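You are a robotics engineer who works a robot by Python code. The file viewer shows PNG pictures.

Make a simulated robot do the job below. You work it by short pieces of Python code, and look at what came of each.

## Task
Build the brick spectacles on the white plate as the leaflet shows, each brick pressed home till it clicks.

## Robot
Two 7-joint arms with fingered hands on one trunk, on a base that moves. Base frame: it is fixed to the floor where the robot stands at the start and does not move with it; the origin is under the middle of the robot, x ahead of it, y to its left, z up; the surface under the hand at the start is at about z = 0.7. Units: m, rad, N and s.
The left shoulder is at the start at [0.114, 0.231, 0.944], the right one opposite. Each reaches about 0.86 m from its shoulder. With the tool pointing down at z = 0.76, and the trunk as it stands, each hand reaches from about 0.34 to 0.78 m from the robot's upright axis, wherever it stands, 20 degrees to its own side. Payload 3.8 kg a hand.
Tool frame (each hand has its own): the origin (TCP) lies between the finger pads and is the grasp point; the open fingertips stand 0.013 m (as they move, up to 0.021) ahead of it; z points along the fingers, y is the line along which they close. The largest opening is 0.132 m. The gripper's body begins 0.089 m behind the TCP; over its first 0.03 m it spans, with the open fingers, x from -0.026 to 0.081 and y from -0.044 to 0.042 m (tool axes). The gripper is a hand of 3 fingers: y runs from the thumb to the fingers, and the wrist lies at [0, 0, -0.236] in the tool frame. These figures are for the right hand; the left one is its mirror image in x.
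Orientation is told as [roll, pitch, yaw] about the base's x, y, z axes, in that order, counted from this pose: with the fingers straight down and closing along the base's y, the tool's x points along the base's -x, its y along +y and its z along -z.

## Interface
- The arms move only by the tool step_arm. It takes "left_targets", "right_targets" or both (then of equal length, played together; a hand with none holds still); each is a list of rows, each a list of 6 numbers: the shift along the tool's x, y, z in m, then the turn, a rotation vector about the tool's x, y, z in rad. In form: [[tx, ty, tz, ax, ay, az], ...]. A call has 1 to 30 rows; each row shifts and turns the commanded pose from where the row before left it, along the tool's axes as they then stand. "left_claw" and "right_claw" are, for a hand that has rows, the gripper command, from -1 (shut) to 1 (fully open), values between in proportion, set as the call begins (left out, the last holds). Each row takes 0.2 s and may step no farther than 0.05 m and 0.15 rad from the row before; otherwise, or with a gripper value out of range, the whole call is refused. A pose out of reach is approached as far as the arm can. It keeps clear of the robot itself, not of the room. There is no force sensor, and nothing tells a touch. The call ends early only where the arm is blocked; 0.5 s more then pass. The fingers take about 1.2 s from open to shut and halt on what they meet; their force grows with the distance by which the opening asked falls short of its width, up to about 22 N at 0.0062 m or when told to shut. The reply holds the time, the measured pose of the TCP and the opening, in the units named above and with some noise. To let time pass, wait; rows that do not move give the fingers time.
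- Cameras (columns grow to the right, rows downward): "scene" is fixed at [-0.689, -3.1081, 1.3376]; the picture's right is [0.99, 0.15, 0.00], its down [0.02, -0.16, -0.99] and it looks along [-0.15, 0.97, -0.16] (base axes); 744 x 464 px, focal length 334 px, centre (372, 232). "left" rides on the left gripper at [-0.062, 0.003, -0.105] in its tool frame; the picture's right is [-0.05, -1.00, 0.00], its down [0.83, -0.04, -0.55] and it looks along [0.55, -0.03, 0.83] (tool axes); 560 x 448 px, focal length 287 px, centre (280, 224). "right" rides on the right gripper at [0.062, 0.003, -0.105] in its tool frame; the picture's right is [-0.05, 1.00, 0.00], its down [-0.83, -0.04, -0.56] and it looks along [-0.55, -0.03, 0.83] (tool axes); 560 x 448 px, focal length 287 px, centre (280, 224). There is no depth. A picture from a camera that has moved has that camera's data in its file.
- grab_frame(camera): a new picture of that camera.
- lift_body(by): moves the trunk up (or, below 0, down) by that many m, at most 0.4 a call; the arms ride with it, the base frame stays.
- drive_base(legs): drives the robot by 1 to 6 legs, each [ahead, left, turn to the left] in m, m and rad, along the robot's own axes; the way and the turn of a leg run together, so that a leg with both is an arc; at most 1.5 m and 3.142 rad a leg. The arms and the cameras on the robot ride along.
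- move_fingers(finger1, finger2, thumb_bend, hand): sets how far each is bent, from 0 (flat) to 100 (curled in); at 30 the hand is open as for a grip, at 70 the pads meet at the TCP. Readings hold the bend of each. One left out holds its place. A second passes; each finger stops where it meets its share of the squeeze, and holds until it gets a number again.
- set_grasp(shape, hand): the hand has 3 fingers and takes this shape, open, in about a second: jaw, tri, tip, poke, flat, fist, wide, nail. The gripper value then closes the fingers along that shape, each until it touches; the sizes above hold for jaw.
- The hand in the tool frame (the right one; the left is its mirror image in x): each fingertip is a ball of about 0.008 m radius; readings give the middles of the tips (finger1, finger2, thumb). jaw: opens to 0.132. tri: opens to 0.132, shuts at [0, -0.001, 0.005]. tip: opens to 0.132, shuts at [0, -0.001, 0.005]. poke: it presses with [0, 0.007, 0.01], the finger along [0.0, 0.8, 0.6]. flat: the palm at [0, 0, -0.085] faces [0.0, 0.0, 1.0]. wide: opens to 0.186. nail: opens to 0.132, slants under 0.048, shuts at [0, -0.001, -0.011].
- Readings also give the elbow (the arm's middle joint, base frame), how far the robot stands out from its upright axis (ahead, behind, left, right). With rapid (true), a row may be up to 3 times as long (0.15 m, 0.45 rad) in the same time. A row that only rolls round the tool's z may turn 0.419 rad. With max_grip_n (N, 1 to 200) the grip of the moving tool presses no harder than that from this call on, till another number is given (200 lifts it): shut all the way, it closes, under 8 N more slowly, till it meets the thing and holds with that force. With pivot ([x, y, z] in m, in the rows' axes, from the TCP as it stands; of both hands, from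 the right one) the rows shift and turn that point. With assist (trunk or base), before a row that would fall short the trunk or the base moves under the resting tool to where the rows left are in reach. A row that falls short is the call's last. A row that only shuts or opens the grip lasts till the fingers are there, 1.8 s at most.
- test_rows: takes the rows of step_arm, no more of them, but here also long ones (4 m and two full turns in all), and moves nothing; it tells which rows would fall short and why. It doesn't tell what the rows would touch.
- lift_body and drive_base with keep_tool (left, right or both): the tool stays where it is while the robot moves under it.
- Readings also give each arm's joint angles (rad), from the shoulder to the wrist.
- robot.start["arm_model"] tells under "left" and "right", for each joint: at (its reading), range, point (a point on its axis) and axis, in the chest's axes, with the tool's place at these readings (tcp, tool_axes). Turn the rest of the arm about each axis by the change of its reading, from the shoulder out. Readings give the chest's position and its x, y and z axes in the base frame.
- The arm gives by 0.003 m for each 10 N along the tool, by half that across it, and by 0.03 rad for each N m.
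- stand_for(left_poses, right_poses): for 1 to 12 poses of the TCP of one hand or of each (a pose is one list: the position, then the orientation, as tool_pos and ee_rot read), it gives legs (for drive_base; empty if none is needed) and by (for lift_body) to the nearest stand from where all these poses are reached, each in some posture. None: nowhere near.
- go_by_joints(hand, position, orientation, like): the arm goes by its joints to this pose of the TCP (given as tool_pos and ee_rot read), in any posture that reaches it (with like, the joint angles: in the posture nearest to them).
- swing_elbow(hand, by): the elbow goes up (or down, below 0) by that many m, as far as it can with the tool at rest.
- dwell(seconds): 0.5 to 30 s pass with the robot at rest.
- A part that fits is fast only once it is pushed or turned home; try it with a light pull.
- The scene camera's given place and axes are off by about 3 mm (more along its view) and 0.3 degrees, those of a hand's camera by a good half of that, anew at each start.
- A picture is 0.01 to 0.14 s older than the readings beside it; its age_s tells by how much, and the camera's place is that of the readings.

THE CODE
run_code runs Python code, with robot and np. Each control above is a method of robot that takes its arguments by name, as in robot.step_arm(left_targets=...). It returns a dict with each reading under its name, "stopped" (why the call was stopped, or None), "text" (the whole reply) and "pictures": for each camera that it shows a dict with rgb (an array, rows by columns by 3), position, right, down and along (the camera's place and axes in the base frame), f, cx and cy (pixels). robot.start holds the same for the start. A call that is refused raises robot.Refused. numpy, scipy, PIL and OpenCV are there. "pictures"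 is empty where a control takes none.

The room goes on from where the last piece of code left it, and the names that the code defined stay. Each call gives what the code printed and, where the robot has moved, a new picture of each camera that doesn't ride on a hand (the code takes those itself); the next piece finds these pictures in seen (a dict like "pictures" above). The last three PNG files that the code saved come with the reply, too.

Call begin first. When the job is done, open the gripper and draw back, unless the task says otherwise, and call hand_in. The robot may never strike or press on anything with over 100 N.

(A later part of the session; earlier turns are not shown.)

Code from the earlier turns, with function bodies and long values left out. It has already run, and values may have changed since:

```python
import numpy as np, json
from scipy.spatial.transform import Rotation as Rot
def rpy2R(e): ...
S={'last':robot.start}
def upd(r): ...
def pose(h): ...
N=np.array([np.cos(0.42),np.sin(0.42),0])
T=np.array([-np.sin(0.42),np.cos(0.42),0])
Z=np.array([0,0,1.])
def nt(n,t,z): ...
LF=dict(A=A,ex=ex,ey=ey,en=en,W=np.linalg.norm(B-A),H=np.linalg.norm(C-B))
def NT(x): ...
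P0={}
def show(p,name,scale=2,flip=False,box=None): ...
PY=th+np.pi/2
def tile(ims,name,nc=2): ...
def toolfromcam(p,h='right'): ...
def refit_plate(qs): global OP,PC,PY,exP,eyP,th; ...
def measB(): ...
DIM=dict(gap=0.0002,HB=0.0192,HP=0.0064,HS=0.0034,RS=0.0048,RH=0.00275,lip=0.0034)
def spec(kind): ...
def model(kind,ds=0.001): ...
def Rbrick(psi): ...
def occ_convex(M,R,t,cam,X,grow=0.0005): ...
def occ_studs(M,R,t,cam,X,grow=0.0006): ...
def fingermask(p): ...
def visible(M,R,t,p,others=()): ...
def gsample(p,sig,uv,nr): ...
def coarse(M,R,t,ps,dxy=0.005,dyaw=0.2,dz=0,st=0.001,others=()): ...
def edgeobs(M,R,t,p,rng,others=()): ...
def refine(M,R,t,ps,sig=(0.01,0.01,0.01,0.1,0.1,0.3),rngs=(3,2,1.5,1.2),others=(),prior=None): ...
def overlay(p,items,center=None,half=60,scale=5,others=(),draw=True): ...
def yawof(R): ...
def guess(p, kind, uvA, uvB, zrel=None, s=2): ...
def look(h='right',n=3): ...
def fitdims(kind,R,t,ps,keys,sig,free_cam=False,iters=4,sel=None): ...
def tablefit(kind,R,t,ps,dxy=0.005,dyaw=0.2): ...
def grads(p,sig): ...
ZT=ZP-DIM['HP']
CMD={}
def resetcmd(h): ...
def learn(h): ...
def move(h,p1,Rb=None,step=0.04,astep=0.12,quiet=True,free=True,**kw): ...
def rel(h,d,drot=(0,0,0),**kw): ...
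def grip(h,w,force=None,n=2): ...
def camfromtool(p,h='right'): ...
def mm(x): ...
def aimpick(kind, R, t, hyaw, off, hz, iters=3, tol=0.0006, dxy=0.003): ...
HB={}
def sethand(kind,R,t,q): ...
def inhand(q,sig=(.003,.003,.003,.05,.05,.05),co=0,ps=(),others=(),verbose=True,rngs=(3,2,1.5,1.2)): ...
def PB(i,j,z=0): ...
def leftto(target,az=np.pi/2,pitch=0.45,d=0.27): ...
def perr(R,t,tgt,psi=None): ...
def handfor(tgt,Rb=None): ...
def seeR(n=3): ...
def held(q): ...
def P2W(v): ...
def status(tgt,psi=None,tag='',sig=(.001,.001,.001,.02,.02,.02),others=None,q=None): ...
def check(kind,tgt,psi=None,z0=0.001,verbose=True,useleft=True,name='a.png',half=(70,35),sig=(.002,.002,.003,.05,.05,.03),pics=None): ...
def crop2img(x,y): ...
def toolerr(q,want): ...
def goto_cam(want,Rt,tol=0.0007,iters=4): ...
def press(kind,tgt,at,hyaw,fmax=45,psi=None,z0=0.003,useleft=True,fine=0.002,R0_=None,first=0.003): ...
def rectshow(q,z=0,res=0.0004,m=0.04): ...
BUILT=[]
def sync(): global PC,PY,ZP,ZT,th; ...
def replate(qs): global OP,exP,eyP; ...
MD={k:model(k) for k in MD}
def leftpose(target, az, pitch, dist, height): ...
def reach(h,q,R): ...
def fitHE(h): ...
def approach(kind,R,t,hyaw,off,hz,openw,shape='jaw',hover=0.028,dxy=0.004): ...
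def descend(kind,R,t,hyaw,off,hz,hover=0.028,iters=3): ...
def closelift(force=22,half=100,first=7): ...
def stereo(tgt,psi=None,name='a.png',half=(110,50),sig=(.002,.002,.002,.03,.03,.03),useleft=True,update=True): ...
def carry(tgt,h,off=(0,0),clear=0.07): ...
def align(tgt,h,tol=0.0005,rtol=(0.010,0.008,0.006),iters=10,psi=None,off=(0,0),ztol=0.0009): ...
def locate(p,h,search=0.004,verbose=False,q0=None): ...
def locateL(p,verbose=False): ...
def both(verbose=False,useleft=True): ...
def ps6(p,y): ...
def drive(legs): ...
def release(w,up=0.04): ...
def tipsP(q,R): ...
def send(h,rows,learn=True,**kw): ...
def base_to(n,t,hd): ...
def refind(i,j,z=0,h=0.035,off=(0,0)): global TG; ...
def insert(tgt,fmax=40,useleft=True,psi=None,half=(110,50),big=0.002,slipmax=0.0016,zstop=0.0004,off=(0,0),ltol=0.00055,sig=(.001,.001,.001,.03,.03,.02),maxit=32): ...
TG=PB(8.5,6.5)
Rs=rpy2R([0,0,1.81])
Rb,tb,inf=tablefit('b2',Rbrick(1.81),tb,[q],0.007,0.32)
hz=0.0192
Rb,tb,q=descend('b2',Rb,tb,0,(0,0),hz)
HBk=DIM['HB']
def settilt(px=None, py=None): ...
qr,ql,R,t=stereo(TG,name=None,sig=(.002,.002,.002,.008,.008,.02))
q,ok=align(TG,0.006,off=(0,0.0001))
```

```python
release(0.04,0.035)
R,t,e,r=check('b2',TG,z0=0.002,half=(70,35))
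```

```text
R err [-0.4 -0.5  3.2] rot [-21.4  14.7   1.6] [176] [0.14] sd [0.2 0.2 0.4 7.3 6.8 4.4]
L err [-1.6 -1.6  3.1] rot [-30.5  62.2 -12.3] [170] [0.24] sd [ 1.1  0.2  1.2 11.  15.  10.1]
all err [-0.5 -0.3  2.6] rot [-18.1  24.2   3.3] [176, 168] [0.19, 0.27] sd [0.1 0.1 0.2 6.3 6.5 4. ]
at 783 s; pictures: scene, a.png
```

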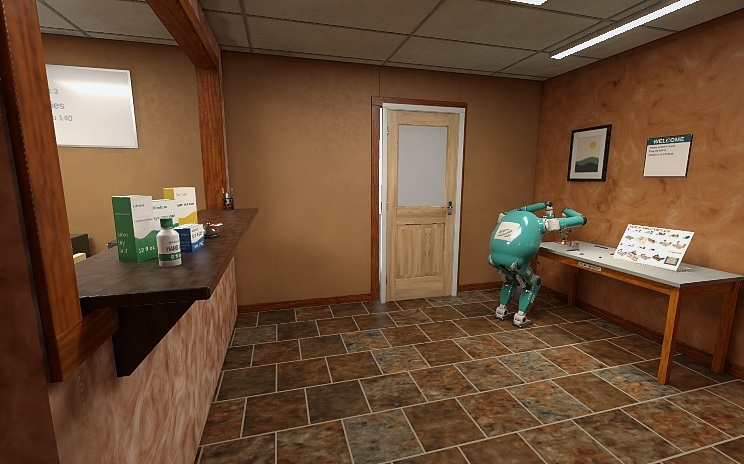

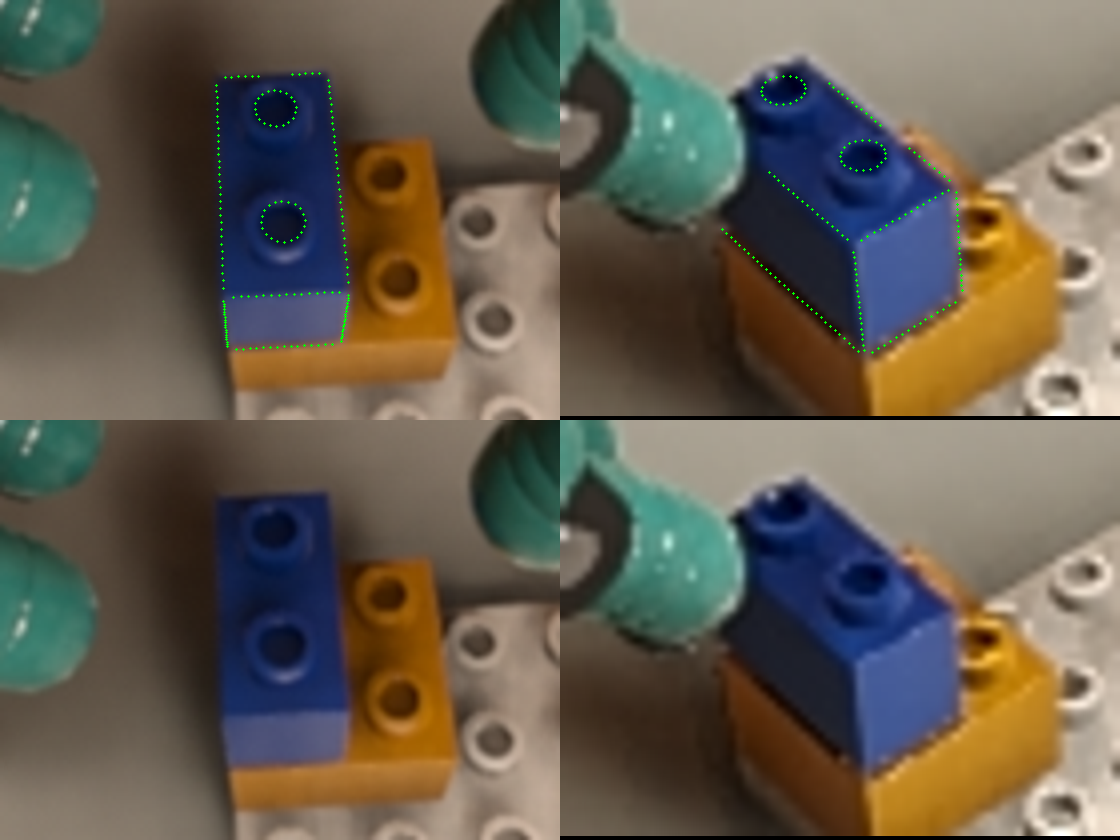

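```python
grip('right',0,force=22)
ims=press('b2',TG,(0.0005,0),0,fmax=40,z0=0.0026,fine=0.002);tile(ims,'b.png')
rel('right',Z*0.03);grip('right',0.07)
R,t,e,r=check('b2',TG,z0=0.0,half=(70,35))
```

```text
at [-0.5 -0.2  0.3] 43
F 0 tool [-0.3  0.5  3.9] brick [-0.4 -0.1  1.2] [-29.  31.   4.] [52, 136] [0.1, 0.25] plate [-1.   0.1  0.6]
F 6 tool [-0.4  0.5  3.6] brick [-0.5 -0.1  1.2] [-28.  40.   4.] [63, 136] [0.1, 0.25] plate [-0.9  0.2  0.5]
F 5 tool [-0.3  0.7  1.4] brick [-0.3  0.2  1.1] [13. 31.  5.] [52, 130] [0.09, 0.13] plate [-0.6  0.3  0.6]
F 11 tool [-0.8  0.8  1. ] brick [-0.4  0.1  0.9] [ 3. 17.  5.] [73, 131] [0.1, 0.12] plate [-0.6 -1.   0.2]
F 16 tool [-1.   0.7  0.7] brick [-0.3  0.1  0.9] [3. 7. 4.] [72, 127] [0.13, 0.15] plate [-0.2 -0.6  0.3]
F 21 tool [-1.   0.8  0.1] brick [-0.4  0.   0.9] [ 2. 19.  5.] [52, 127] [0.09, 0.15] plate [-0.1  0.4 -0.2]
F 28 tool [-1.   0.7  0.2] brick [-0.3  0.1  0.8] [ 1. 13.  4.] [75, 128] [0.16, 0.13] plate [ 0.1  0.2 -0. ]
F 29 tool [-0.5  0.6 -1.5] brick [-0.3  0.1  0.7] [ 4. 18.  2.] [50, 124] [0.08, 0.1] plate [ 0.1 -0.4 -0.6]
F 35 tool [-0.6  0.7 -1.6] brick [-0.3  0.1  0.7] [ 3. 20.  4.] [50, 127] [0.07, 0.12] plate [ 0.3 -0.6 -0.4]
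F 40 tool [-0.3  0.7 -2.2] brick [-0.3  0.1  0.9] [ 5. 10.  2.] [71, 123] [0.1, 0.13] plate [ 0.4 -0.   1.1]
R err [-0.2  0.2 -0. ] rot [-12.7  16.6  -1.9] [180] [0.14] sd [0.2 0.1 0.4 7.6 7.2 4.8]
L err [ 0.5  1.4 -1.3] rot [-8.1 19.9  2.6] [193] [0.09] sd [ 0.9  0.1  0.9  8.4 11.4  6.6]
all err [-0.2  0.1  0.3] rot [-10.1  14.   -2.5] [180, 209] [0.15, 0.14] sd [0.1 0.1 0.2 5.5 5.7 3.5]
at 807 s; pictures: scene, b.png, a.png
```

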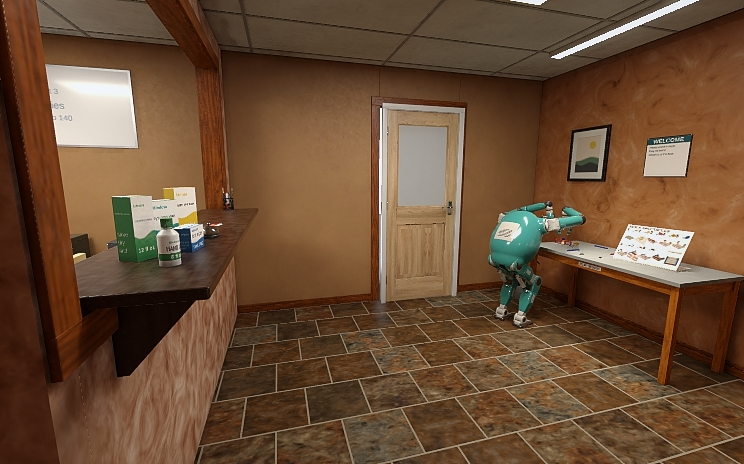

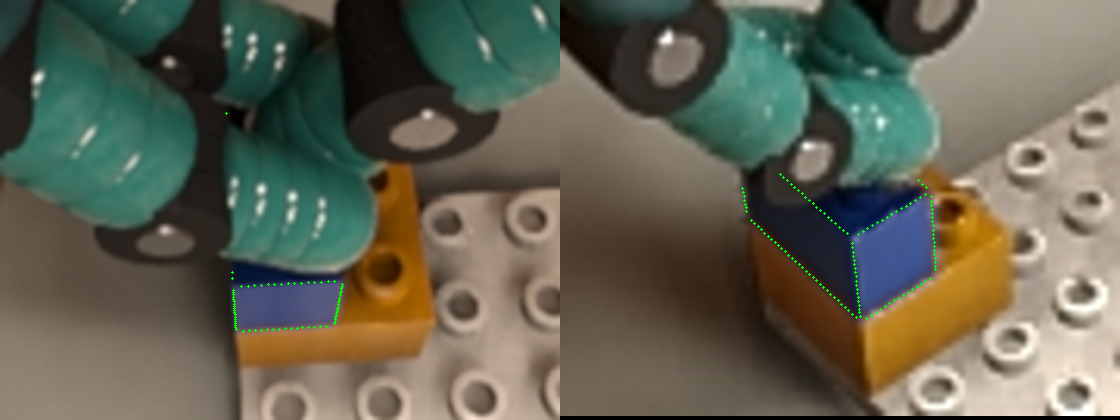

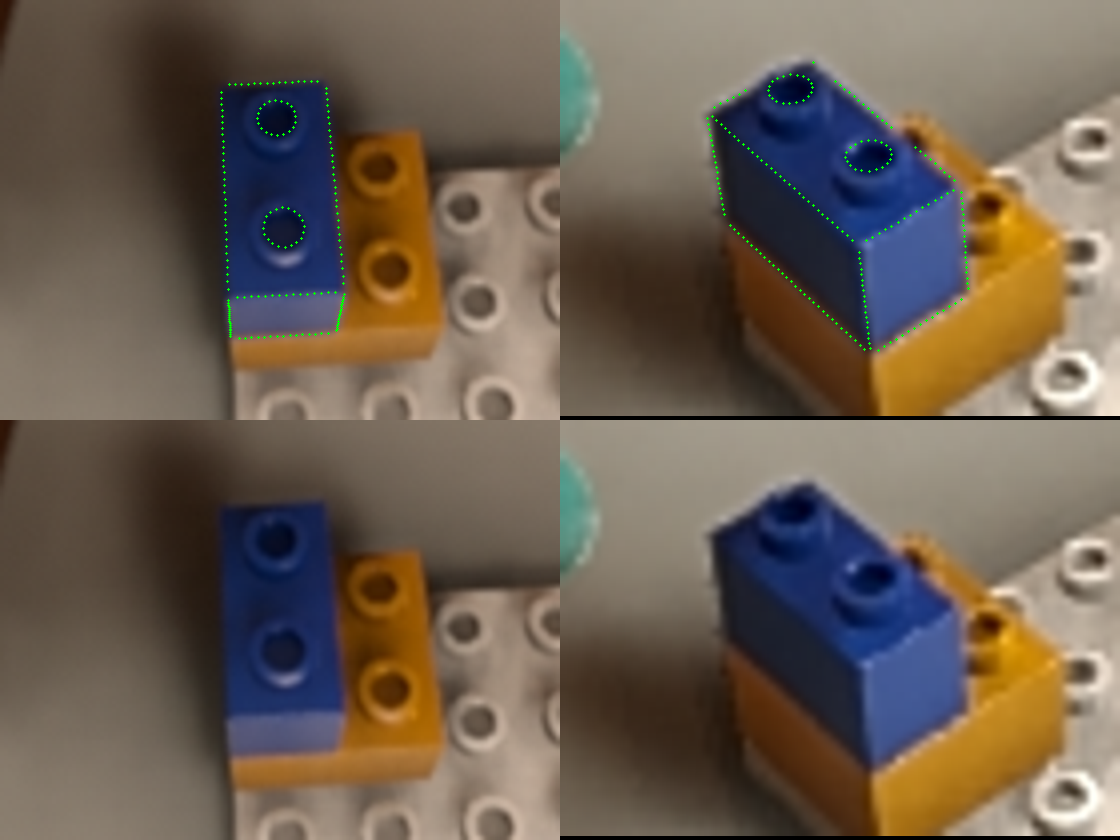

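```python
BUILT.append(('b2',0,6.5,HBk));sync();replate([seeR()])
LTL=LF['A']+LF['H']*LF['ey'];LTR=LTL+LF['W']*LF['ex']
def leafclear():
    r=S['last'];e=np.array(r['right_elbow']);p,R=pose('right');w=p-0.236*R[:,2]
    pts=[e+(w-e)*s for s in np.linspace(0,1,30)]+[w+(p-w)*s for s in np.linspace(0,1,20)]
    L=[LF['A']+a*LF['ex']+b*LF['ey'] for a in np.linspace(0,0.2,11) for b in np.linspace(0,LF['H'],20)]
    D=np.linalg.norm(np.array(pts)[:,None]-np.array(L)[None],axis=2)
    print('elbow',NT(e).round(3),'wrist',NT(w).round(3),'forearm-leaflet',D[:30].min().round(3),'hand-leaflet',D[30:].min().round(3),np.round(r['right_joint angles'],2))
    return D[:30].min()
print(NT(LTL))
tb=P0['b2b'].copy();tb[2]=ZT
rel('right',Z*0.06)
Rs=rpy2R([0,0,0.1])
g=tb+0.05*T-0.06*N+Z*0.19
if reach('right',g,Rs):
    move('right',nt(0.8,-0.25,0.9),Rs);leafclear()
    move('right',g,Rs);leafclear()
    q=look();show(q,'a.png',1.6,True)
```

```text
plate moved [-1.8  0.4 -0.5] turned 0.0029
[ 0.81465174 -0.52816428  0.96539777]
elbow [ 0.588 -0.429  1.026] wrist [ 0.801 -0.25   1.138] forearm-leaflet 0.242 hand-leaflet 0.279 [ 2.27  1.64 -1.19  1.53  1.82 -1.94 -0.45]
elbow [ 0.584 -0.437  1.02 ] wrist [ 0.864 -0.418  1.124] forearm-leaflet 0.168 hand-leaflet 0.12 [ 2.22  1.67 -1.24  0.98  1.62 -1.93 -1.08]
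at 813 s; pictures: scene, a.png
```

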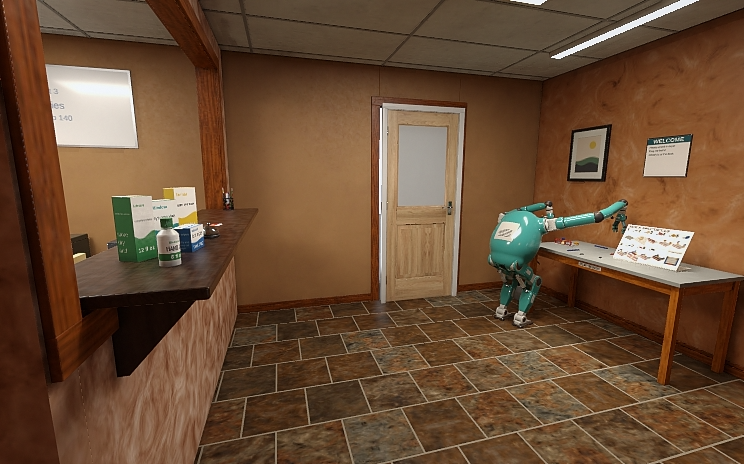

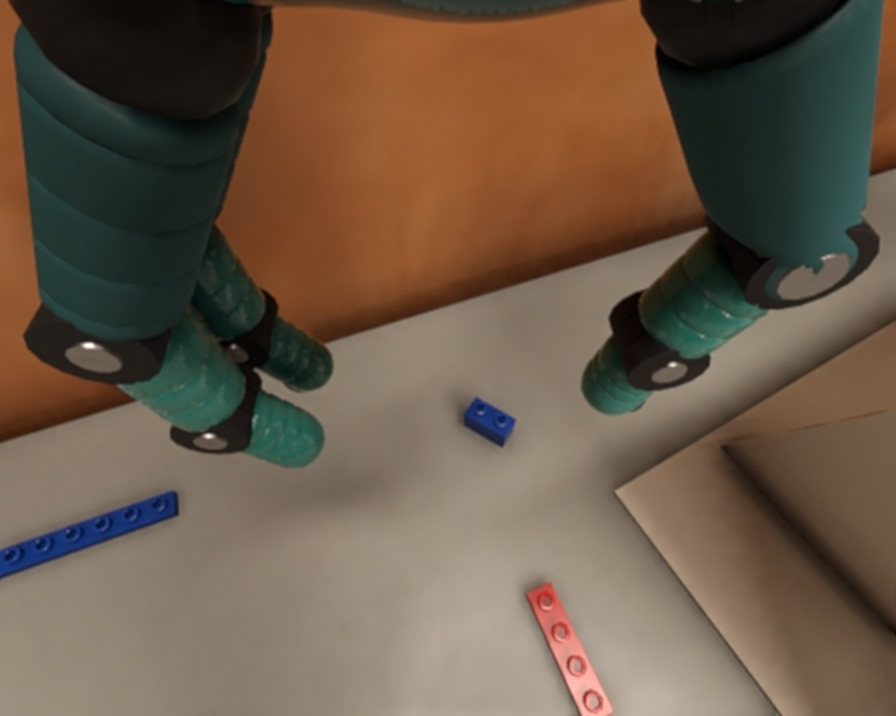

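```python
Rb,tb=guess(q,'b2',(481,408),(502,419),s=1.6)
Rb,tb,inf=tablefit('b2',Rb,tb,[q],0.004,0.16);print(NT(tb),yawof(Rb),inf['med'])
if np.cos(yawof(Rb)-1.0)>0: Rb=Rbrick(yawof(Rb)-np.pi)
hy=yawof(Rb);print(hy)
grip('right',0.034)
print(reach('right',g,rpy2R([0,0,hy])))
move('right',g,rpy2R([0,0,hy]));leafclear()
move('right',tb+0.05*T-0.02*N+Z*0.12);leafclear()
r=upd(robot.swing_elbow(hand='right',by=0.08));resetcmd('right');leafclear()
print(reach('right',tb+Z*0.019,rpy2R([0,0,hy])))
```

```text
[ 0.92212237 -0.46996194  0.69689071] -2.0957410772796043 [0.14]
-2.0957410772796043
True
elbow [ 0.579 -0.439  1.024] wrist [ 0.862 -0.42   1.124] forearm-leaflet 0.168 hand-leaflet 0.118 [ 2.27  1.68 -1.3   0.98  1.64 -1.92  1.12]
elbow [ 0.609 -0.419  0.993] wrist [ 0.902 -0.422  1.053] forearm-leaflet 0.127 hand-leaflet 0.137 [ 2.11  1.57 -1.31  0.82  1.67 -1.75  1.03]
elbow [ 0.602 -0.396  1.048] wrist [ 0.901 -0.422  1.053] forearm-leaflet 0.143 hand-leaflet 0.137 [ 2.68  1.51 -2.39  0.81  2.17 -1.52  0.95]
True
at 822 s; pictures: scene
```

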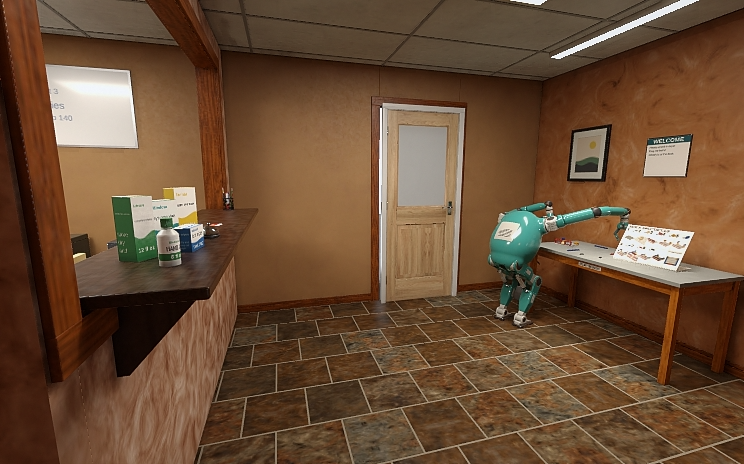

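```python
move('right',tb*[1,1,0]+Z*(ZT+0.08)+0.025*T,step=0.015);c=leafclear()
assert c>0.095
move('right',tb*[1,1,0]+Z*(ZT+0.047),step=0.01);c=leafclear()
Rb,tb,q=aimpick('b2',Rb,tb,0,(0,0),0.047,iters=2,tol=0.001,dxy=0.005);c=leafclear()
show(q,'a.png',1.3,True)
```

```text
elbow [ 0.632 -0.375  1.002] wrist [ 0.923 -0.445  1.013] forearm-leaflet 0.115 hand-leaflet 0.136 [ 2.33  1.41 -2.12  0.5   2.19 -1.54  0.78]
elbow [ 0.643 -0.367  0.972] wrist [ 0.924 -0.471  0.98 ] forearm-leaflet 0.092 hand-leaflet 0.123 [ 2.16  1.36 -2.06  0.32  2.26 -1.54  0.66]
brick [ 1.032  -0.0524  0.698 ] -2.111 [179] [0.25] err tool axes [-2.3 -2.3 -0.3] yaw -0.017 tilt [-4.  1.]
brick [ 1.032  -0.0527  0.6984] -2.117 [177] [0.25] err tool axes [-0.6 -1.5  0.9] yaw -0.005 tilt [ 1. -4.]
elbow [ 0.638 -0.376  0.98 ] wrist [ 0.922 -0.469  0.982] forearm-leaflet 0.091 hand-leaflet 0.123 [ 2.19  1.39 -2.07  0.4   2.24 -1.52  0.71]
at 826 s; pictures: scene, a.png
```

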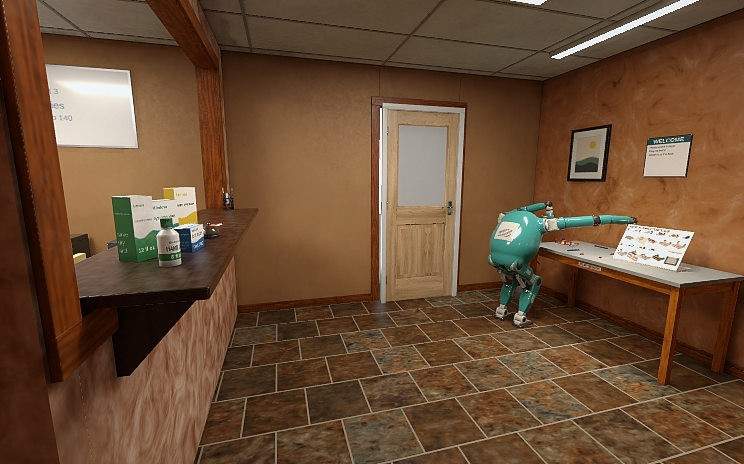

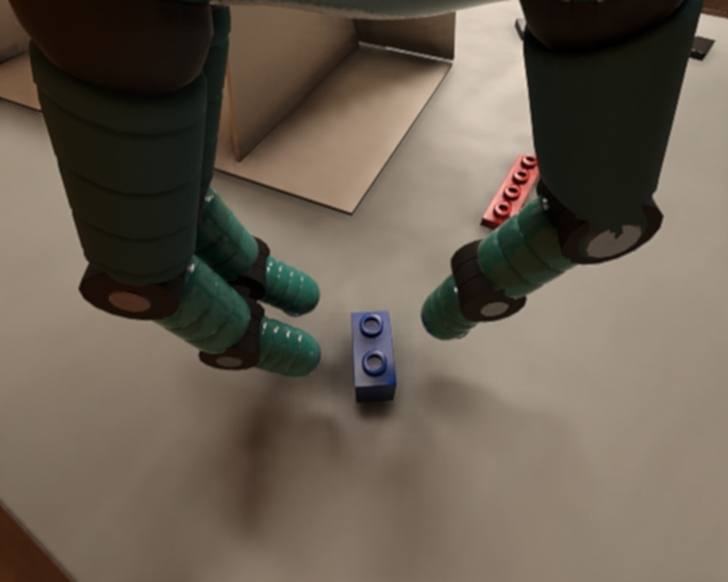

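```python
hz=0.020
assert reach('right',CMD['right'][0]-Z*0.029,CMD['right'][1])
Rb,tb,q=descend('b2',Rb,tb,0,(0,0),hz,hover=0.027);leafclear()
closelift(20,half=90)
move('right',CMD['right'][0]+0.06*T-0.03*N+Z*0.05,step=0.015);leafclear()
move('right',nt(0.82,-0.27,0.83));leafclear()
move('right',nt(0.80,-0.25,0.83),rpy2R([0,0,-0.7]))
move('right',nt(0.80,-0.22,0.83),rpy2R([0,0,PY]));leafclear()
```

```text
brick [ 1.0315 -0.053   0.6982] -2.11 [178] [0.26] err tool axes [-1.6 -0.9  0.1] yaw 0.002 tilt [ 1. -4.]
brick [ 1.0314 -0.0523  0.6985] -2.108 [178] [0.3] err tool axes [-0.3 -0.2  1.1] yaw 0.004 tilt [ 1. -4.]
brick [ 1.0318 -0.0528  0.6982] -2.107 [177] [0.26] err tool axes [-0.1 -0.1 -0.6] yaw -0.003 tilt [9. 0.]
elbow [ 0.633 -0.385  0.977] wrist [ 0.919 -0.468  0.954] forearm-leaflet 0.087 hand-leaflet 0.121 [ 2.15  1.43 -2.05  0.51  2.23 -1.43  0.75]
before [-0.1 -0.3 19.4]
0.0105 [[0.0116, 0.015, 0.0048], [-0.012, 0.0141, 0.0056], [0.0004, -0.0125, 0.0046]]
in hand [-0.   0.4 19.3] tilt [ 0.4 44.6] yaw -0.045 [123] [0.16] sd [0.18 0.18 0.28 6.24 7.76 4.9 ]
in hand [ 0.   0.4 19.1] tilt [ 0.4 49.1] yaw -0.045 [121] [0.16] sd [0.14 0.14 0.27 5.64 7.   4.99]
w 0.0105
elbow [ 0.593 -0.429  1.03 ] wrist [ 0.888 -0.412  1.027] forearm-leaflet 0.128 hand-leaflet 0.138 [ 2.51  1.63 -2.04  0.99  1.96 -1.53  1.09]
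elbow [ 0.575 -0.44   1.044] wrist [ 0.82  -0.271  1.066] forearm-leaflet 0.227 hand-leaflet 0.257 [ 2.64  1.69 -1.89  1.55  1.88 -1.62  1.64]
elbow [ 0.584 -0.429  1.038] wrist [ 0.798 -0.219  1.066] forearm-leaflet 0.246 hand-leaflet 0.309 [ 2.56  1.64 -1.74  1.66  1.88 -1.63 -0.88]
at 846 s; pictures: scene, a.png
```

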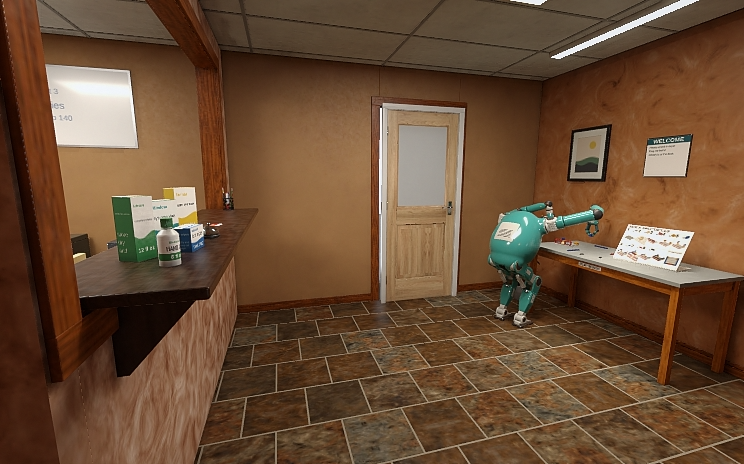

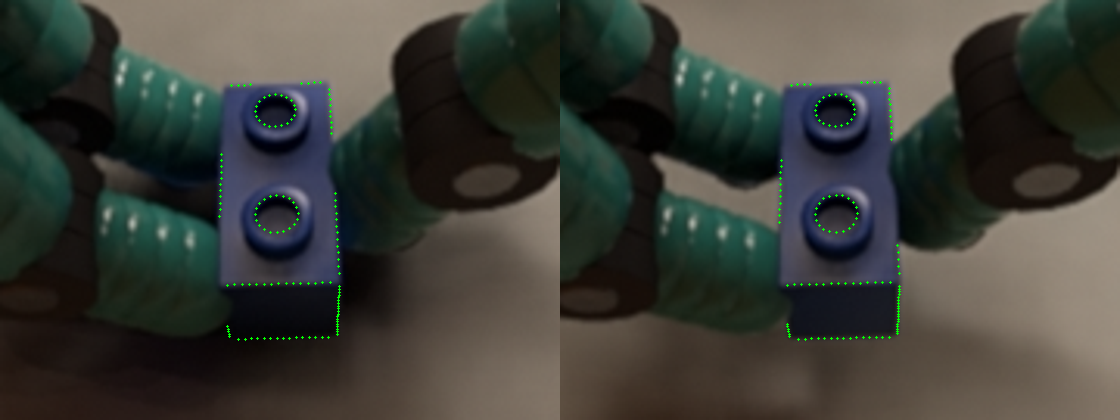

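```python
leftto(PB(6.5,5.5,0.015),az=2.4,pitch=0.15,d=0.32)
qr=refind(9,6.5,HBk,h=0.03)
carry(TG,0.012,clear=0.03)
qr,ql,R,t=stereo(TG,half=(130,45),name='b.png',sig=(.002,.002,.002,.015,.015,.02));print(qr['nin'],ql['nin'])
```

```text
t 846.9 left [0.5974 0.3081 0.8629] [0.005 0.15  2.996] w 0.1854 stopped None
right studs 40 40 in 39 med 0.048 shift [-1.   0.6 -0.3]
plate moved [1.1 0.4 0.3] turned 0.0008
in hand [ 0.   0.2 19.1] tilt [-6.6 25.4] yaw -0.035 [117, 69] [0.21, 0.17] sd [0.15 0.13 0.24 7.24 5.91 4.65]
err [-0.9  0.1 12.5] rot [-3.5 21.3 10.4] plate [0.3 0.  0. ]
36 47
at 851 s; pictures: scene, b.png
```

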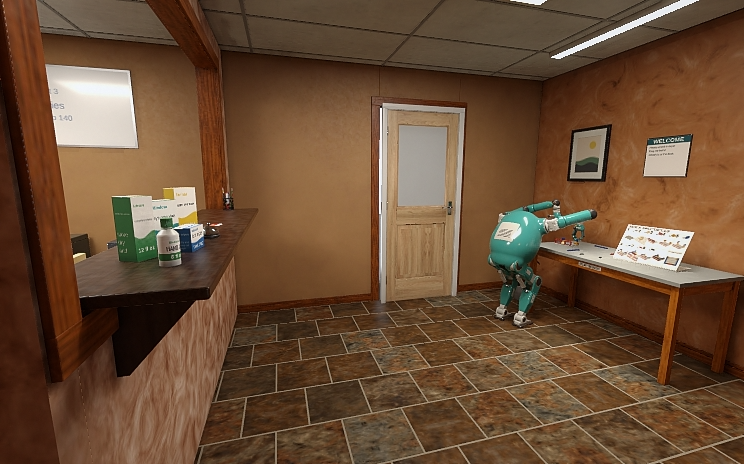

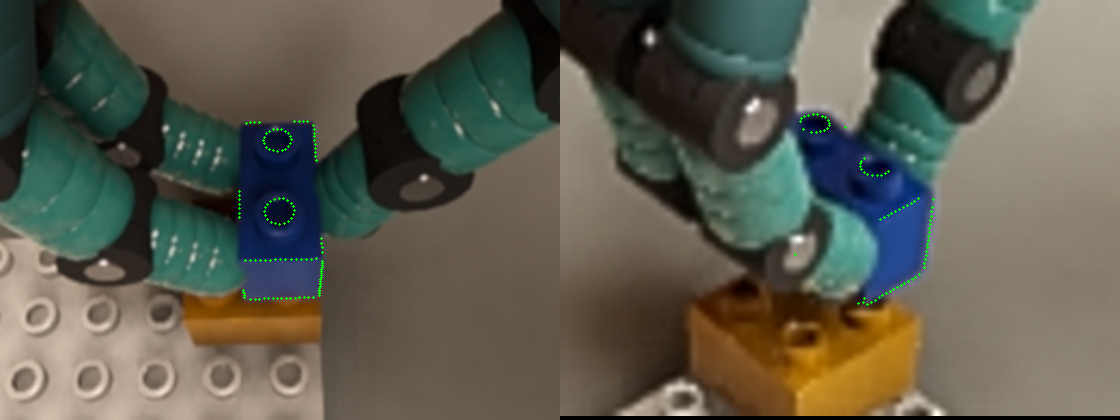

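```python
o=(-0.0002,0.0001)
q,ok=align(TG,0.007,off=o)
qr,ql,R,t=stereo(TG,name=None,sig=(.002,.002,.002,.008,.008,.02))
q,ok=align(TG,0.006,off=o)
assert ok
e,r=insert(TG,fmax=17,half=(90,45),zstop=0.0004,slipmax=0.002,sig=(.001,.001,.001,.015,.015,.02),off=o)
assert e[2]<0.0038 and np.abs(e[:2]).max()<0.001
release(0.04,0.035)
R,t,e,r=check('b2',TG,z0=0.002,half=(70,35),name=None)
assert e[2]<0.0038 and np.abs(e[:2]).max()<0.001
grip('right',0,force=22)
ims=press('b2',TG,(0.0005,0),0,fmax=30,z0=max(e[2],0.001),fine=0.002)
rel('right',Z*0.03);grip('right',0.07)
R,t,e,r=check('b2',TG,z0=0.0,half=(70,35))
```

```text
aligned 3 err [-0.3 -0.4 -0.3] rot [-3.6  1.4  1.8] studs 34 plate [-0.3 -0.4 -1. ]
in hand [ 0.1  0.2 18.9] tilt [-6.2 24.8] yaw -0.03 [118, 80] [0.23, 0.24] sd [0.13 0.11 0.25 5.43 4.83 4.52]
err [-0.4 -0.3  6.8] rot [-3.5  2.3  6.1] plate [-0.3 -0.3 -1. ]
aligned 3 err [ 0.5 -0.2  0.8] rot [-3.   2.2 -2.6] studs 34 plate [0.1 0.2 0.4]
F -4 hand [ 0.3 -0.2  4.5] brick [ 0.3 -0.2  4.4] [-7.  3. -3.] [0.22, 0.23] plate [-0.7  0.7 -0.2] w 0.0108
F -2 hand [0.1 0.1 3.7] brick [0.  0.1 3.7] [-5.  3.  1.] [0.2, 0.32] plate [ 0.4 -0.2 -0.1] w 0.0108
F 1 hand [0.  0.1 3.4] brick [0.  0.  3.5] [-6.  4.  1.] [0.21, 0.31] plate [ 0.4 -0.1 -0. ] w 0.0108
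F 4 hand [-0.   0.1  3. ] brick [-0.1 -0.1  3.3] [-8.  8.  1.] [0.27, 0.34] plate [-0.  -0.1 -0.4] w 0.0109
F 6 hand [-0.1  0.2  2.6] brick [-0.  -0.1  2.9] [-18.   5.   1.] [0.22, 0.39] plate [-0.   0.  -0.4] w 0.0109
F 8 hand [-0.1  0.2  1.3] brick [-0.  -0.1  1.5] [-22.   3.  -1.] [0.18, 0.23] plate [-0.8 -0.2  0.9] w 0.0109
F 11 hand [-0.2  0.3 -0. ] brick [0.1 0.3 0.3] [-9. 11. -0.] [0.2, 0.21] plate [ 0.2  0.5 -0.2] w 0.0117
R err [ 0.1  0.3 -0.1] rot [-4.3 17.9 -2.3] [179] [0.13] sd [0.2 0.2 0.4 7.8 6.9 4. ]
L err [0.2 0.6 0. ] rot [-0.4 20.3  7.9] [140] [0.12] sd [ 1.2  0.3  1.2 13.2 14.7 10.9]
all err [-0.   0.3  0.2] rot [-3.8 21.8 -1. ] [179, 139] [0.11, 0.15] sd [0.1 0.1 0.2 6.4 5.9 3.6]
at [-0.4 -0.5 -0.7] 36
F 1 tool [-1.1  0.8  1.8] brick [-0.   0.2  0.4] [-6. 14.  2.] [84, 128] [0.1, 0.12] plate [ 0.1  0.2 -0.5]
F 7 tool [-1.2  0.7  1.4] brick [-0.1  0.2  0.4] [-6. 18.  2.] [63, 125] [0.08, 0.13] plate [-0.  -0.6 -0.8]
F 13 tool [-1.3  0.7  1.2] brick [-0.1  0.2  0.3] [-9. 16.  2.] [63, 125] [0.06, 0.13] plate [-0.2 -0.7 -0.9]
F 20 tool [-1.7  0.6  1.2] brick [-0.   0.2  0.3] [-7. -3.  2.] [82, 118] [0.11, 0.13] plate [-0.2  0.3  0.1]
F 26 tool [-1.8  0.5  1.1] brick [-0.   0.1  0.2] [-10.  -2.   1.] [81, 111] [0.09, 0.08] plate [-0.3  0.1 -0. ]
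F 32 tool [-1.9  0.5  1. ] brick [-0.1  0.1  0.2] [-9. -0.  2.] [82, 121] [0.08, 0.13] plate [-0.4  0.1  0. ]
R err [-0.   0.4 -0.4] rot [0.5 2.9 1.9] [184] [0.1] sd [0.2 0.1 0.4 7.6 7.6 4.3]
L err [ 0.3  0.5 -0.7] rot [-8.6 14.  -1.4] [152] [0.09] sd [ 1.4  0.3  1.1 11.9 16.7 10. ]
all err [-0.   0.2 -0. ] rot [-1.   3.6  2.1] [183, 186] [0.11, 0.14] sd [0.1 0.1 0.1 6.2 6.5 3.7]
at 891 s; pictures: scene, a.png
```

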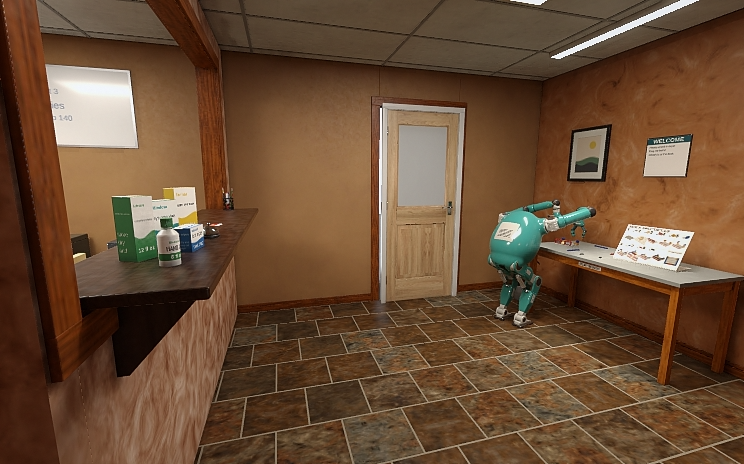

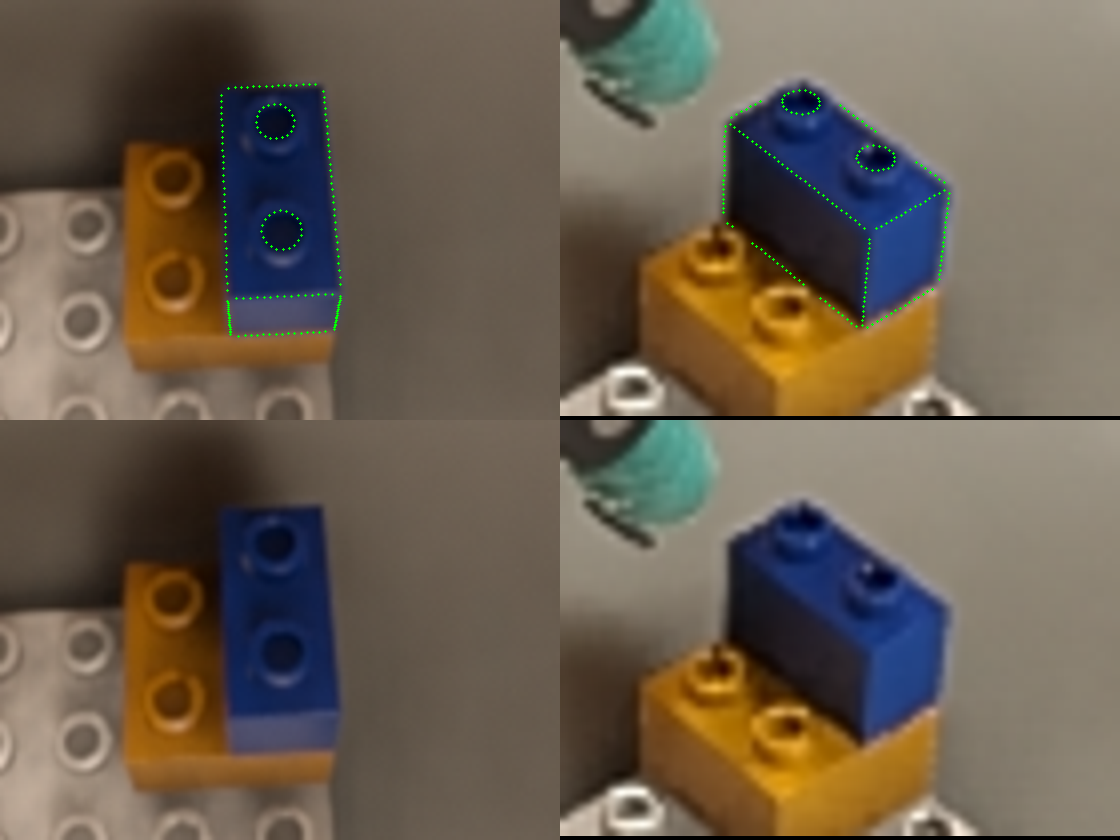

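```python
BUILT.append(('b2',9,6.5,HBk));sync();replate([seeR()])
rel('right',Z*0.03)
tb=(P0['b8b0']+P0['b8b1'])/2;tb[2]=ZT;Rb=Rbrick(1.99)
Rs=rpy2R([0,0,1.99])
assert reach('right',tb+Z*0.09,Rs) and reach('right',tb-Z*0.004,Rs)
grip('right',0.03)
move('right',tb+Z*0.11-0.03*N,Rs);move('right',tb+Z*0.06,Rs)
q=look();Rb,tb,inf=tablefit('b8',Rb,tb,[q],0.006,0.04);print(NT(tb),yawof(Rb),inf['med'])
upd(robot.set_grasp(shape='nail',hand='right')) if False else None
overlay(q,[(MD['b8'],Rb,tb)],half=200,scale=2).save('b.png');leafclear()
```

```text
plate moved [-0.2 -0.3  1. ] turned -0.0032
[ 0.94564793 -0.20183214  0.69804481] 1.9927030734161084 [0.27]
elbow [ 0.662 -0.307  0.993] wrist [ 0.947 -0.204  0.995] forearm-leaflet 0.261 hand-leaflet 0.351 [ 2.26  1.18 -1.66  0.81  1.87 -1.55 -2.7 ]
at 899 s; pictures: scene, b.png
```

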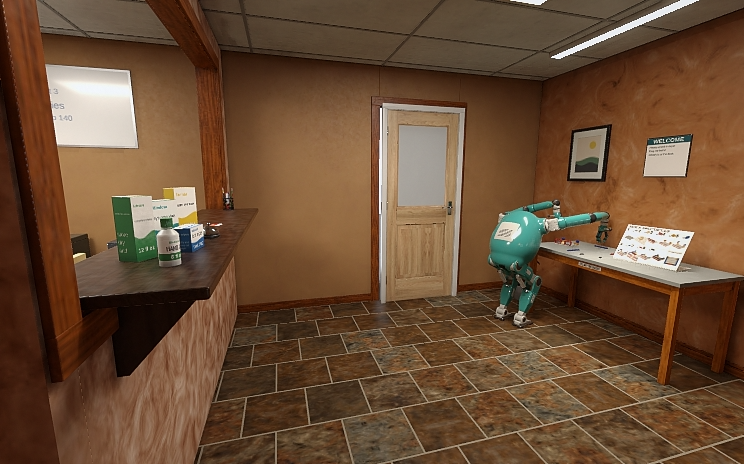

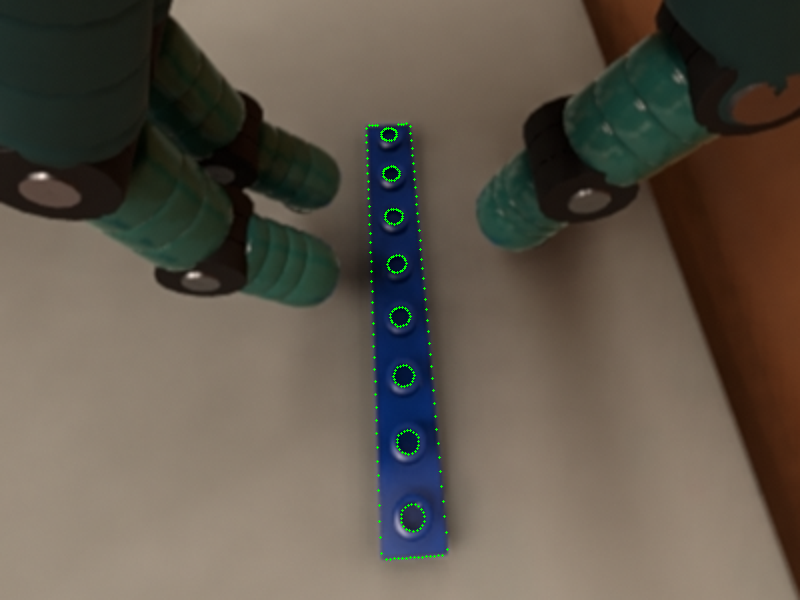

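```python
move('right',tb+Z*0.07-0.06*N)
upd(robot.set_grasp(shape='nail',hand='right'));r=grip('right',0.027,force=22);print(r['right_width'],r['right_fingertips'])
move('right',tb+Z*0.022,rpy2R([0,0,yawof(Rb)]),step=0.02)
Rb,tb,q=aimpick('b8',Rb,tb,0,(0,0),0.022,iters=2,tol=0.001)
move('right',CMD['right'][0]-Z*0.017,step=0.006)
Rb,tb,q=aimpick('b8',Rb,tb,0,(0,0),0.005,iters=3,tol=0.0007,dxy=0.002)
def touchdown(kind,R,t,give=0.0008,step=0.001,n=12):
    cs=[]
    for k in range(n):
        if k: rel('right',-Z*step,free=False)
        q=look()
        R,t,inf=refine(MD[kind],R,t,[q],sig=(.01,.01,.01,.002,.002,.1),rngs=(4,3,2,1.2))
        tt,Rt=toolfromcam(q);hgt=tt[2]-t[2];c=CMD['right'][0][2]-ZT-hgt
        if k<2: cs.append(c)
        g=np.mean(cs)-c
        print('height',mm(hgt),'read',mm(tt[2]-ZT),'give',mm(g),'brick in tool',mm(Rt.T@(t-tt)),S['last']['right_fingertips'][2],S['last']['right_width'])
        if k>=2 and g>give and hgt<0.002: break
    sethand(kind,R,t,q);return R,t,q
Rb,tb,q=touchdown('b8',Rb,tb)
overlay(q,[(MD['b8'],Rb,tb)],half=200,scale=2.4).save('a.png')
```

```text
0.0287 [[0.0118, 0.022, -0.0108], [-0.012, 0.021, -0.0106], [0.0003, -0.0228, -0.0121]]
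brick [0.9452 0.2009 0.6987] 1.992 [237] [0.34] err tool axes [0.1 0.5 1.4] yaw -0.003 tilt [ 1. -1.]
brick [0.9448 0.2018 0.6987] 1.992 [235] [0.29] err tool axes [-0.1  0.5  0.4] yaw -0.003 tilt [ 1. -1.]
height 5.4 read 5.6 give 0.0 brick in tool [-0.2  0.5  5.4] [0.0003, -0.0228, -0.0121] 0.0286
height 4.5 read 5.4 give 0.0 brick in tool [-0.4  1.5  4.5] [0.0003, -0.0228, -0.0121] 0.0286
height 3.4 read 3.1 give -0.0 brick in tool [-0.4  1.5  3.4] [0.0003, -0.0228, -0.0121] 0.0286
height 1.8 read 2.1 give -0.6 brick in tool [0.8 0.8 1.8] [0.0003, -0.0228, -0.0121] 0.0286
height 0.4 read 1.2 give -1.0 brick in tool [1.2 0.8 0.4] [0.0003, -0.0228, -0.0121] 0.0286
height -0.3 read 0.4 give -0.7 brick in tool [ 0.8  0.8 -0.3] [0.0003, -0.0228, -0.0121] 0.0286
height -1.3 read -0.6 give -0.8 brick in tool [-0.4  1.4 -1.3] [0.0003, -0.0228, -0.0121] 0.0286
height -1.7 read -1.2 give -0.2 brick in tool [-0.4  1.4 -1.7] [0.0003, -0.0228, -0.0121] 0.0286
height -1.7 read -1.0 give 0.9 brick in tool [-0.4  1.  -1.7] [0.0003, -0.0218, -0.012] 0.0265
at 917 s; pictures: scene, a.png
```

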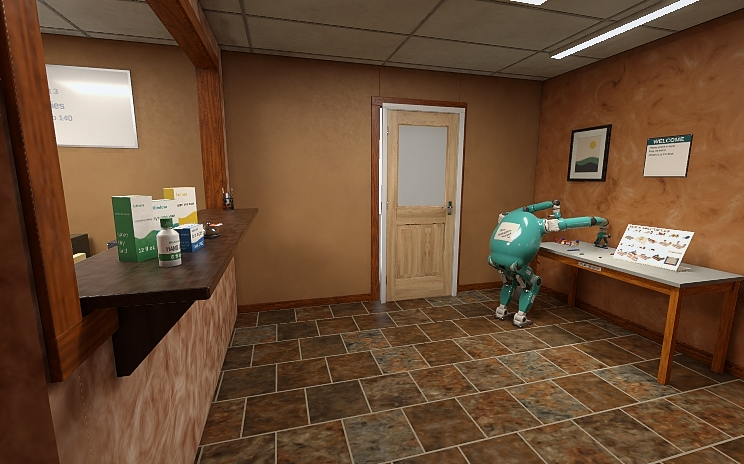

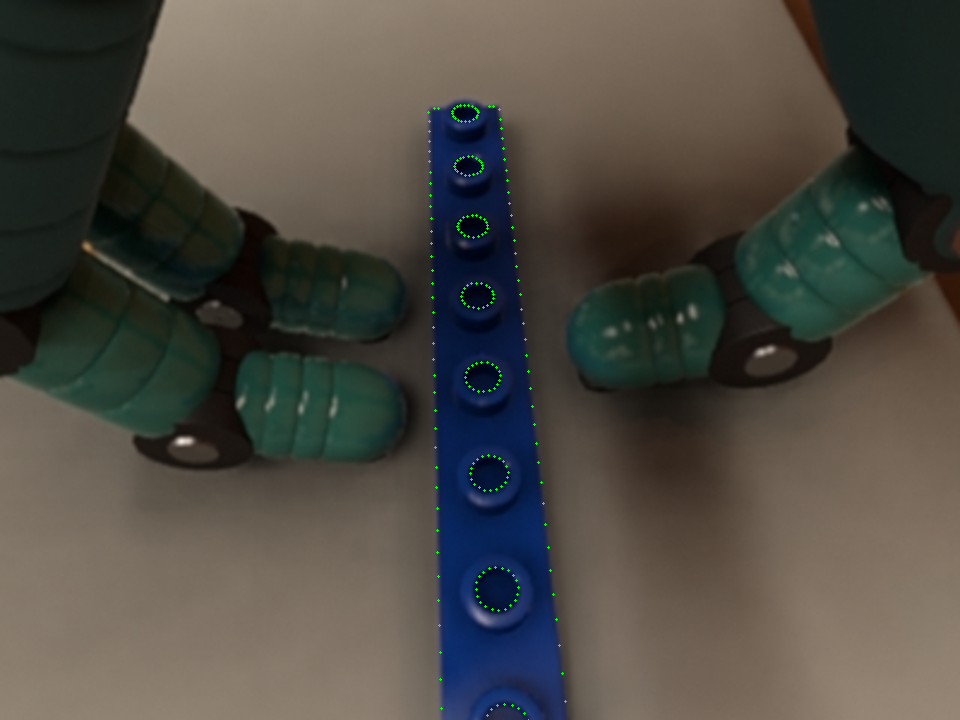

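```python
r=grip('right',0,force=5,n=3);print(r['right_width'],r['right_fingertips'])
q=look();R,t=inhand(q,co=0.002,sig=(.002,.002,.002,.1,.1,.03));ims=[overlay(q,[(MD['b8'],R,t)],half=140,scale=2)]
rel('right',Z*0.008,step=0.004,free=False)
q=look();R,t=inhand(q,co=0.002,sig=(.002,.002,.002,.1,.1,.03));ims.append(overlay(q,[(MD['b8'],R,t)],half=140,scale=2))
print(S['last']['right_width'],S['last']['right_fingertips']);tile(ims,'a.png')
```

```text
0.0117 [[0.0118, 0.0122, -0.0106], [-0.0122, 0.0117, -0.0105], [-0.0001, -0.0154, -0.013]]
in hand [ 0.7 -1.9 -2.2] tilt [-13.1  42.1] yaw 0.001 [204] [0.17] sd [ 0.09  0.06  0.1   5.76 11.65  0.73]
in hand [ 0.5 -1.8  0.5] tilt [   7.3 -207.3] yaw 0.007 [242] [0.27] sd [0.08 0.05 0.09 4.95 9.06 0.88]
0.0104 [[0.0121, 0.011, -0.0109], [-0.0122, 0.0117, -0.0105], [-0.0003, -0.0157, -0.0115]]
at 921 s; pictures: scene, a.png
```

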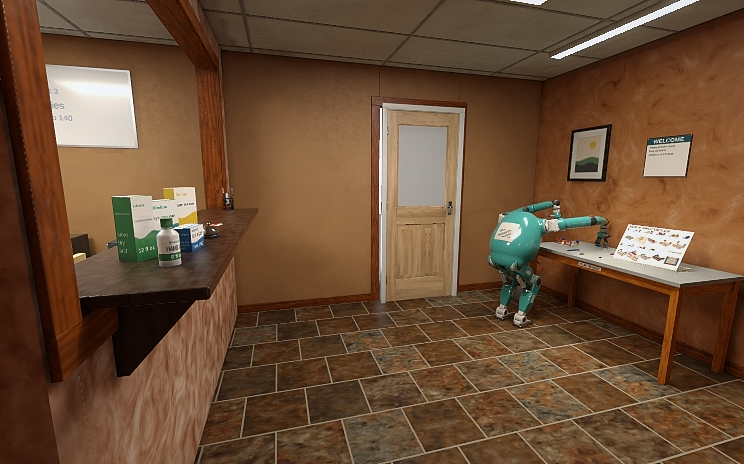

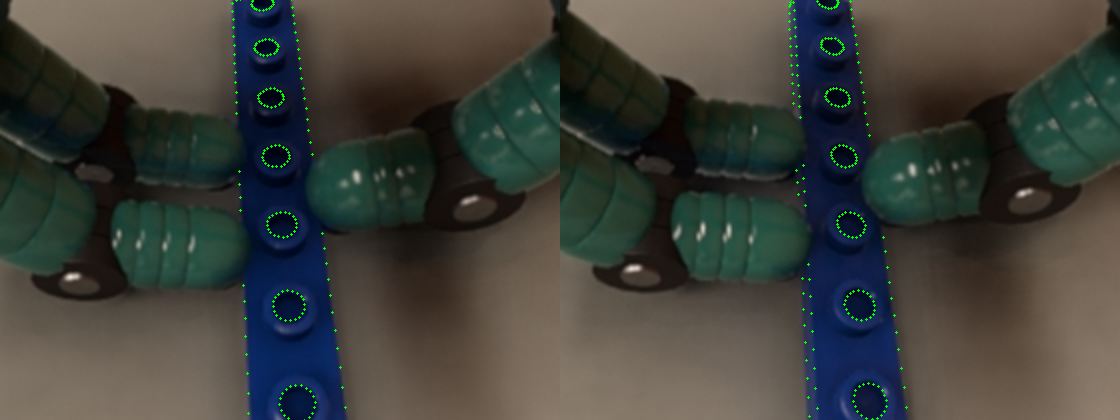

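```python
rel('right',-Z*0.0065,step=0.002,free=False)
grip('right',0.027,force=5,n=2);rel('right',Z*0.008,free=False)
grip('right',0.027,force=22,n=1)
q=look();Rb,tb,inf=tablefit('b8',Rb,tb*[1,1,0]+Z*ZT,[q],0.004,0.04);print(NT(tb),yawof(Rb),inf['med'],S['last']['right_fingertips'])
ROLL=0.07
def aimflat(kind,R,t,hyaw,hz,roll,iters=3,tol=0.0007,yoff=-0.001):
    # the middle between the tips (tool z=-0.011 for nail) over the brick's middle
    zt=-0.011 if S['last']['right_shape']=='nail' else 0.0045
    for it in range(iters):
        q=look()
        R,t=coarse(MD[kind],R,np.array([t[0],t[1],ZT]),[q],0.002,0.04)
        R,t,inf=refine(MD[kind],R,t,[q],sig=(.01,.01,.0004,.001,.001,.3))
        tt,Rt=toolfromcam(q);Rw=rpy2R([roll,0,yawof(R)+hyaw]);c=Rw@np.array([0,yoff,zt]);want=t+Z*hz-c*[1,1,0]
        d=want-tt;dr=Rot.from_matrix(Rw@Rt.T).as_rotvec()
        print('brick',t.round(4),round(yawof(R),3),inf['med'],'err',mm(Rt.T@d),mm(Rt.T@dr))
        if (np.abs(Rt.T@d)<[tol,tol,0.001]).all() and np.abs(dr).max()<0.009 or it==iters-1: break
        rel('right',d*(1 if it==0 else 0.7),dr*(np.abs(dr)>0.004),step=0.008,free=False)
    return R,t,q
Rb,tb,q=aimflat('b8',Rb,tb,0,0.003,ROLL,iters=4)
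Rb,tb,q=touchdown('b8',Rb,tb,give=0.001)
r=grip('right',0,force=5,n=3);print(r['right_width'],r['right_fingertips'])
q=look();R,t=inhand(q,co=0.002,sig=(.002,.002,.002,.1,.1,.03));ims=[overlay(q,[(MD['b8'],R,t)],half=140,scale=2)]
rel('right',Z*0.008,step=0.004,free=False)
q=look();R,t=inhand(q,co=0.002,sig=(.002,.002,.002,.1,.1,.03));ims.append(overlay(q,[(MD['b8'],R,t)],half=140,scale=2))
print(S['last']['right_width'],S['last']['right_fingertips']);tile(ims,'a.png')
```

```text
[ 0.94829131 -0.20309643  0.69877081] 1.9979611355677505 [0.19] [[0.0121, 0.0208, -0.0107], [-0.0121, 0.0211, -0.0112], [0.0001, -0.0232, -0.0123]]
brick [0.9487 0.2012 0.6987] 1.998 [0.19] err [1.2 0.4 3.7] [-69.    1.1  -3.9]
brick [0.948  0.2011 0.6984] 1.996 [0.31] err [0.  0.1 0. ] [-6.   0.2 -3.2]
height 2.8 read 3.2 give 0.0 brick in tool [-0.1 -1.9  2.7] [0.0001, -0.0232, -0.0123] 0.0252
height 1.7 read 2.6 give -0.0 brick in tool [-0.2 -1.8  1.6] [0.0001, -0.0232, -0.0123] 0.0252
height 0.3 read 1.1 give -0.4 brick in tool [-0.7 -2.1  0.2] [0.0001, -0.0232, -0.0123] 0.0252
height -0.7 read 0.1 give -0.4 brick in tool [-0.7 -2.  -0.8] [0.0001, -0.0232, -0.0123] 0.0252
height -0.9 read -0.7 give 0.4 brick in tool [-0.5 -1.6 -1. ] [-0.0006, -0.0225, -0.0121] 0.0255
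height -0.6 read 0.4 give 1.6 brick in tool [-0.4 -1.7 -0.8] [-0.0002, -0.0236, -0.0121] 0.0274
0.0112 [[0.0123, 0.0113, -0.0104], [-0.0123, 0.0121, -0.0114], [-0.0001, -0.0165, -0.0133]]
in hand [-0.5 -2.6 -1.6] tilt [ -2.8 121.9] yaw -0.001 [203] [0.27] sd [ 0.1   0.06  0.11  5.74 11.86  0.81]
in hand [-0.7 -2.3  1.4] tilt [12.2 81.5] yaw -0.001 [211] [0.32] sd [ 0.09  0.06  0.13  6.31 12.4   0.86]
0.0103 [[0.0116, 0.0112, -0.0103], [-0.0119, 0.0115, -0.0114], [-0.0001, -0.0165, -0.0133]]
at 938 s; pictures: scene, a.png
```

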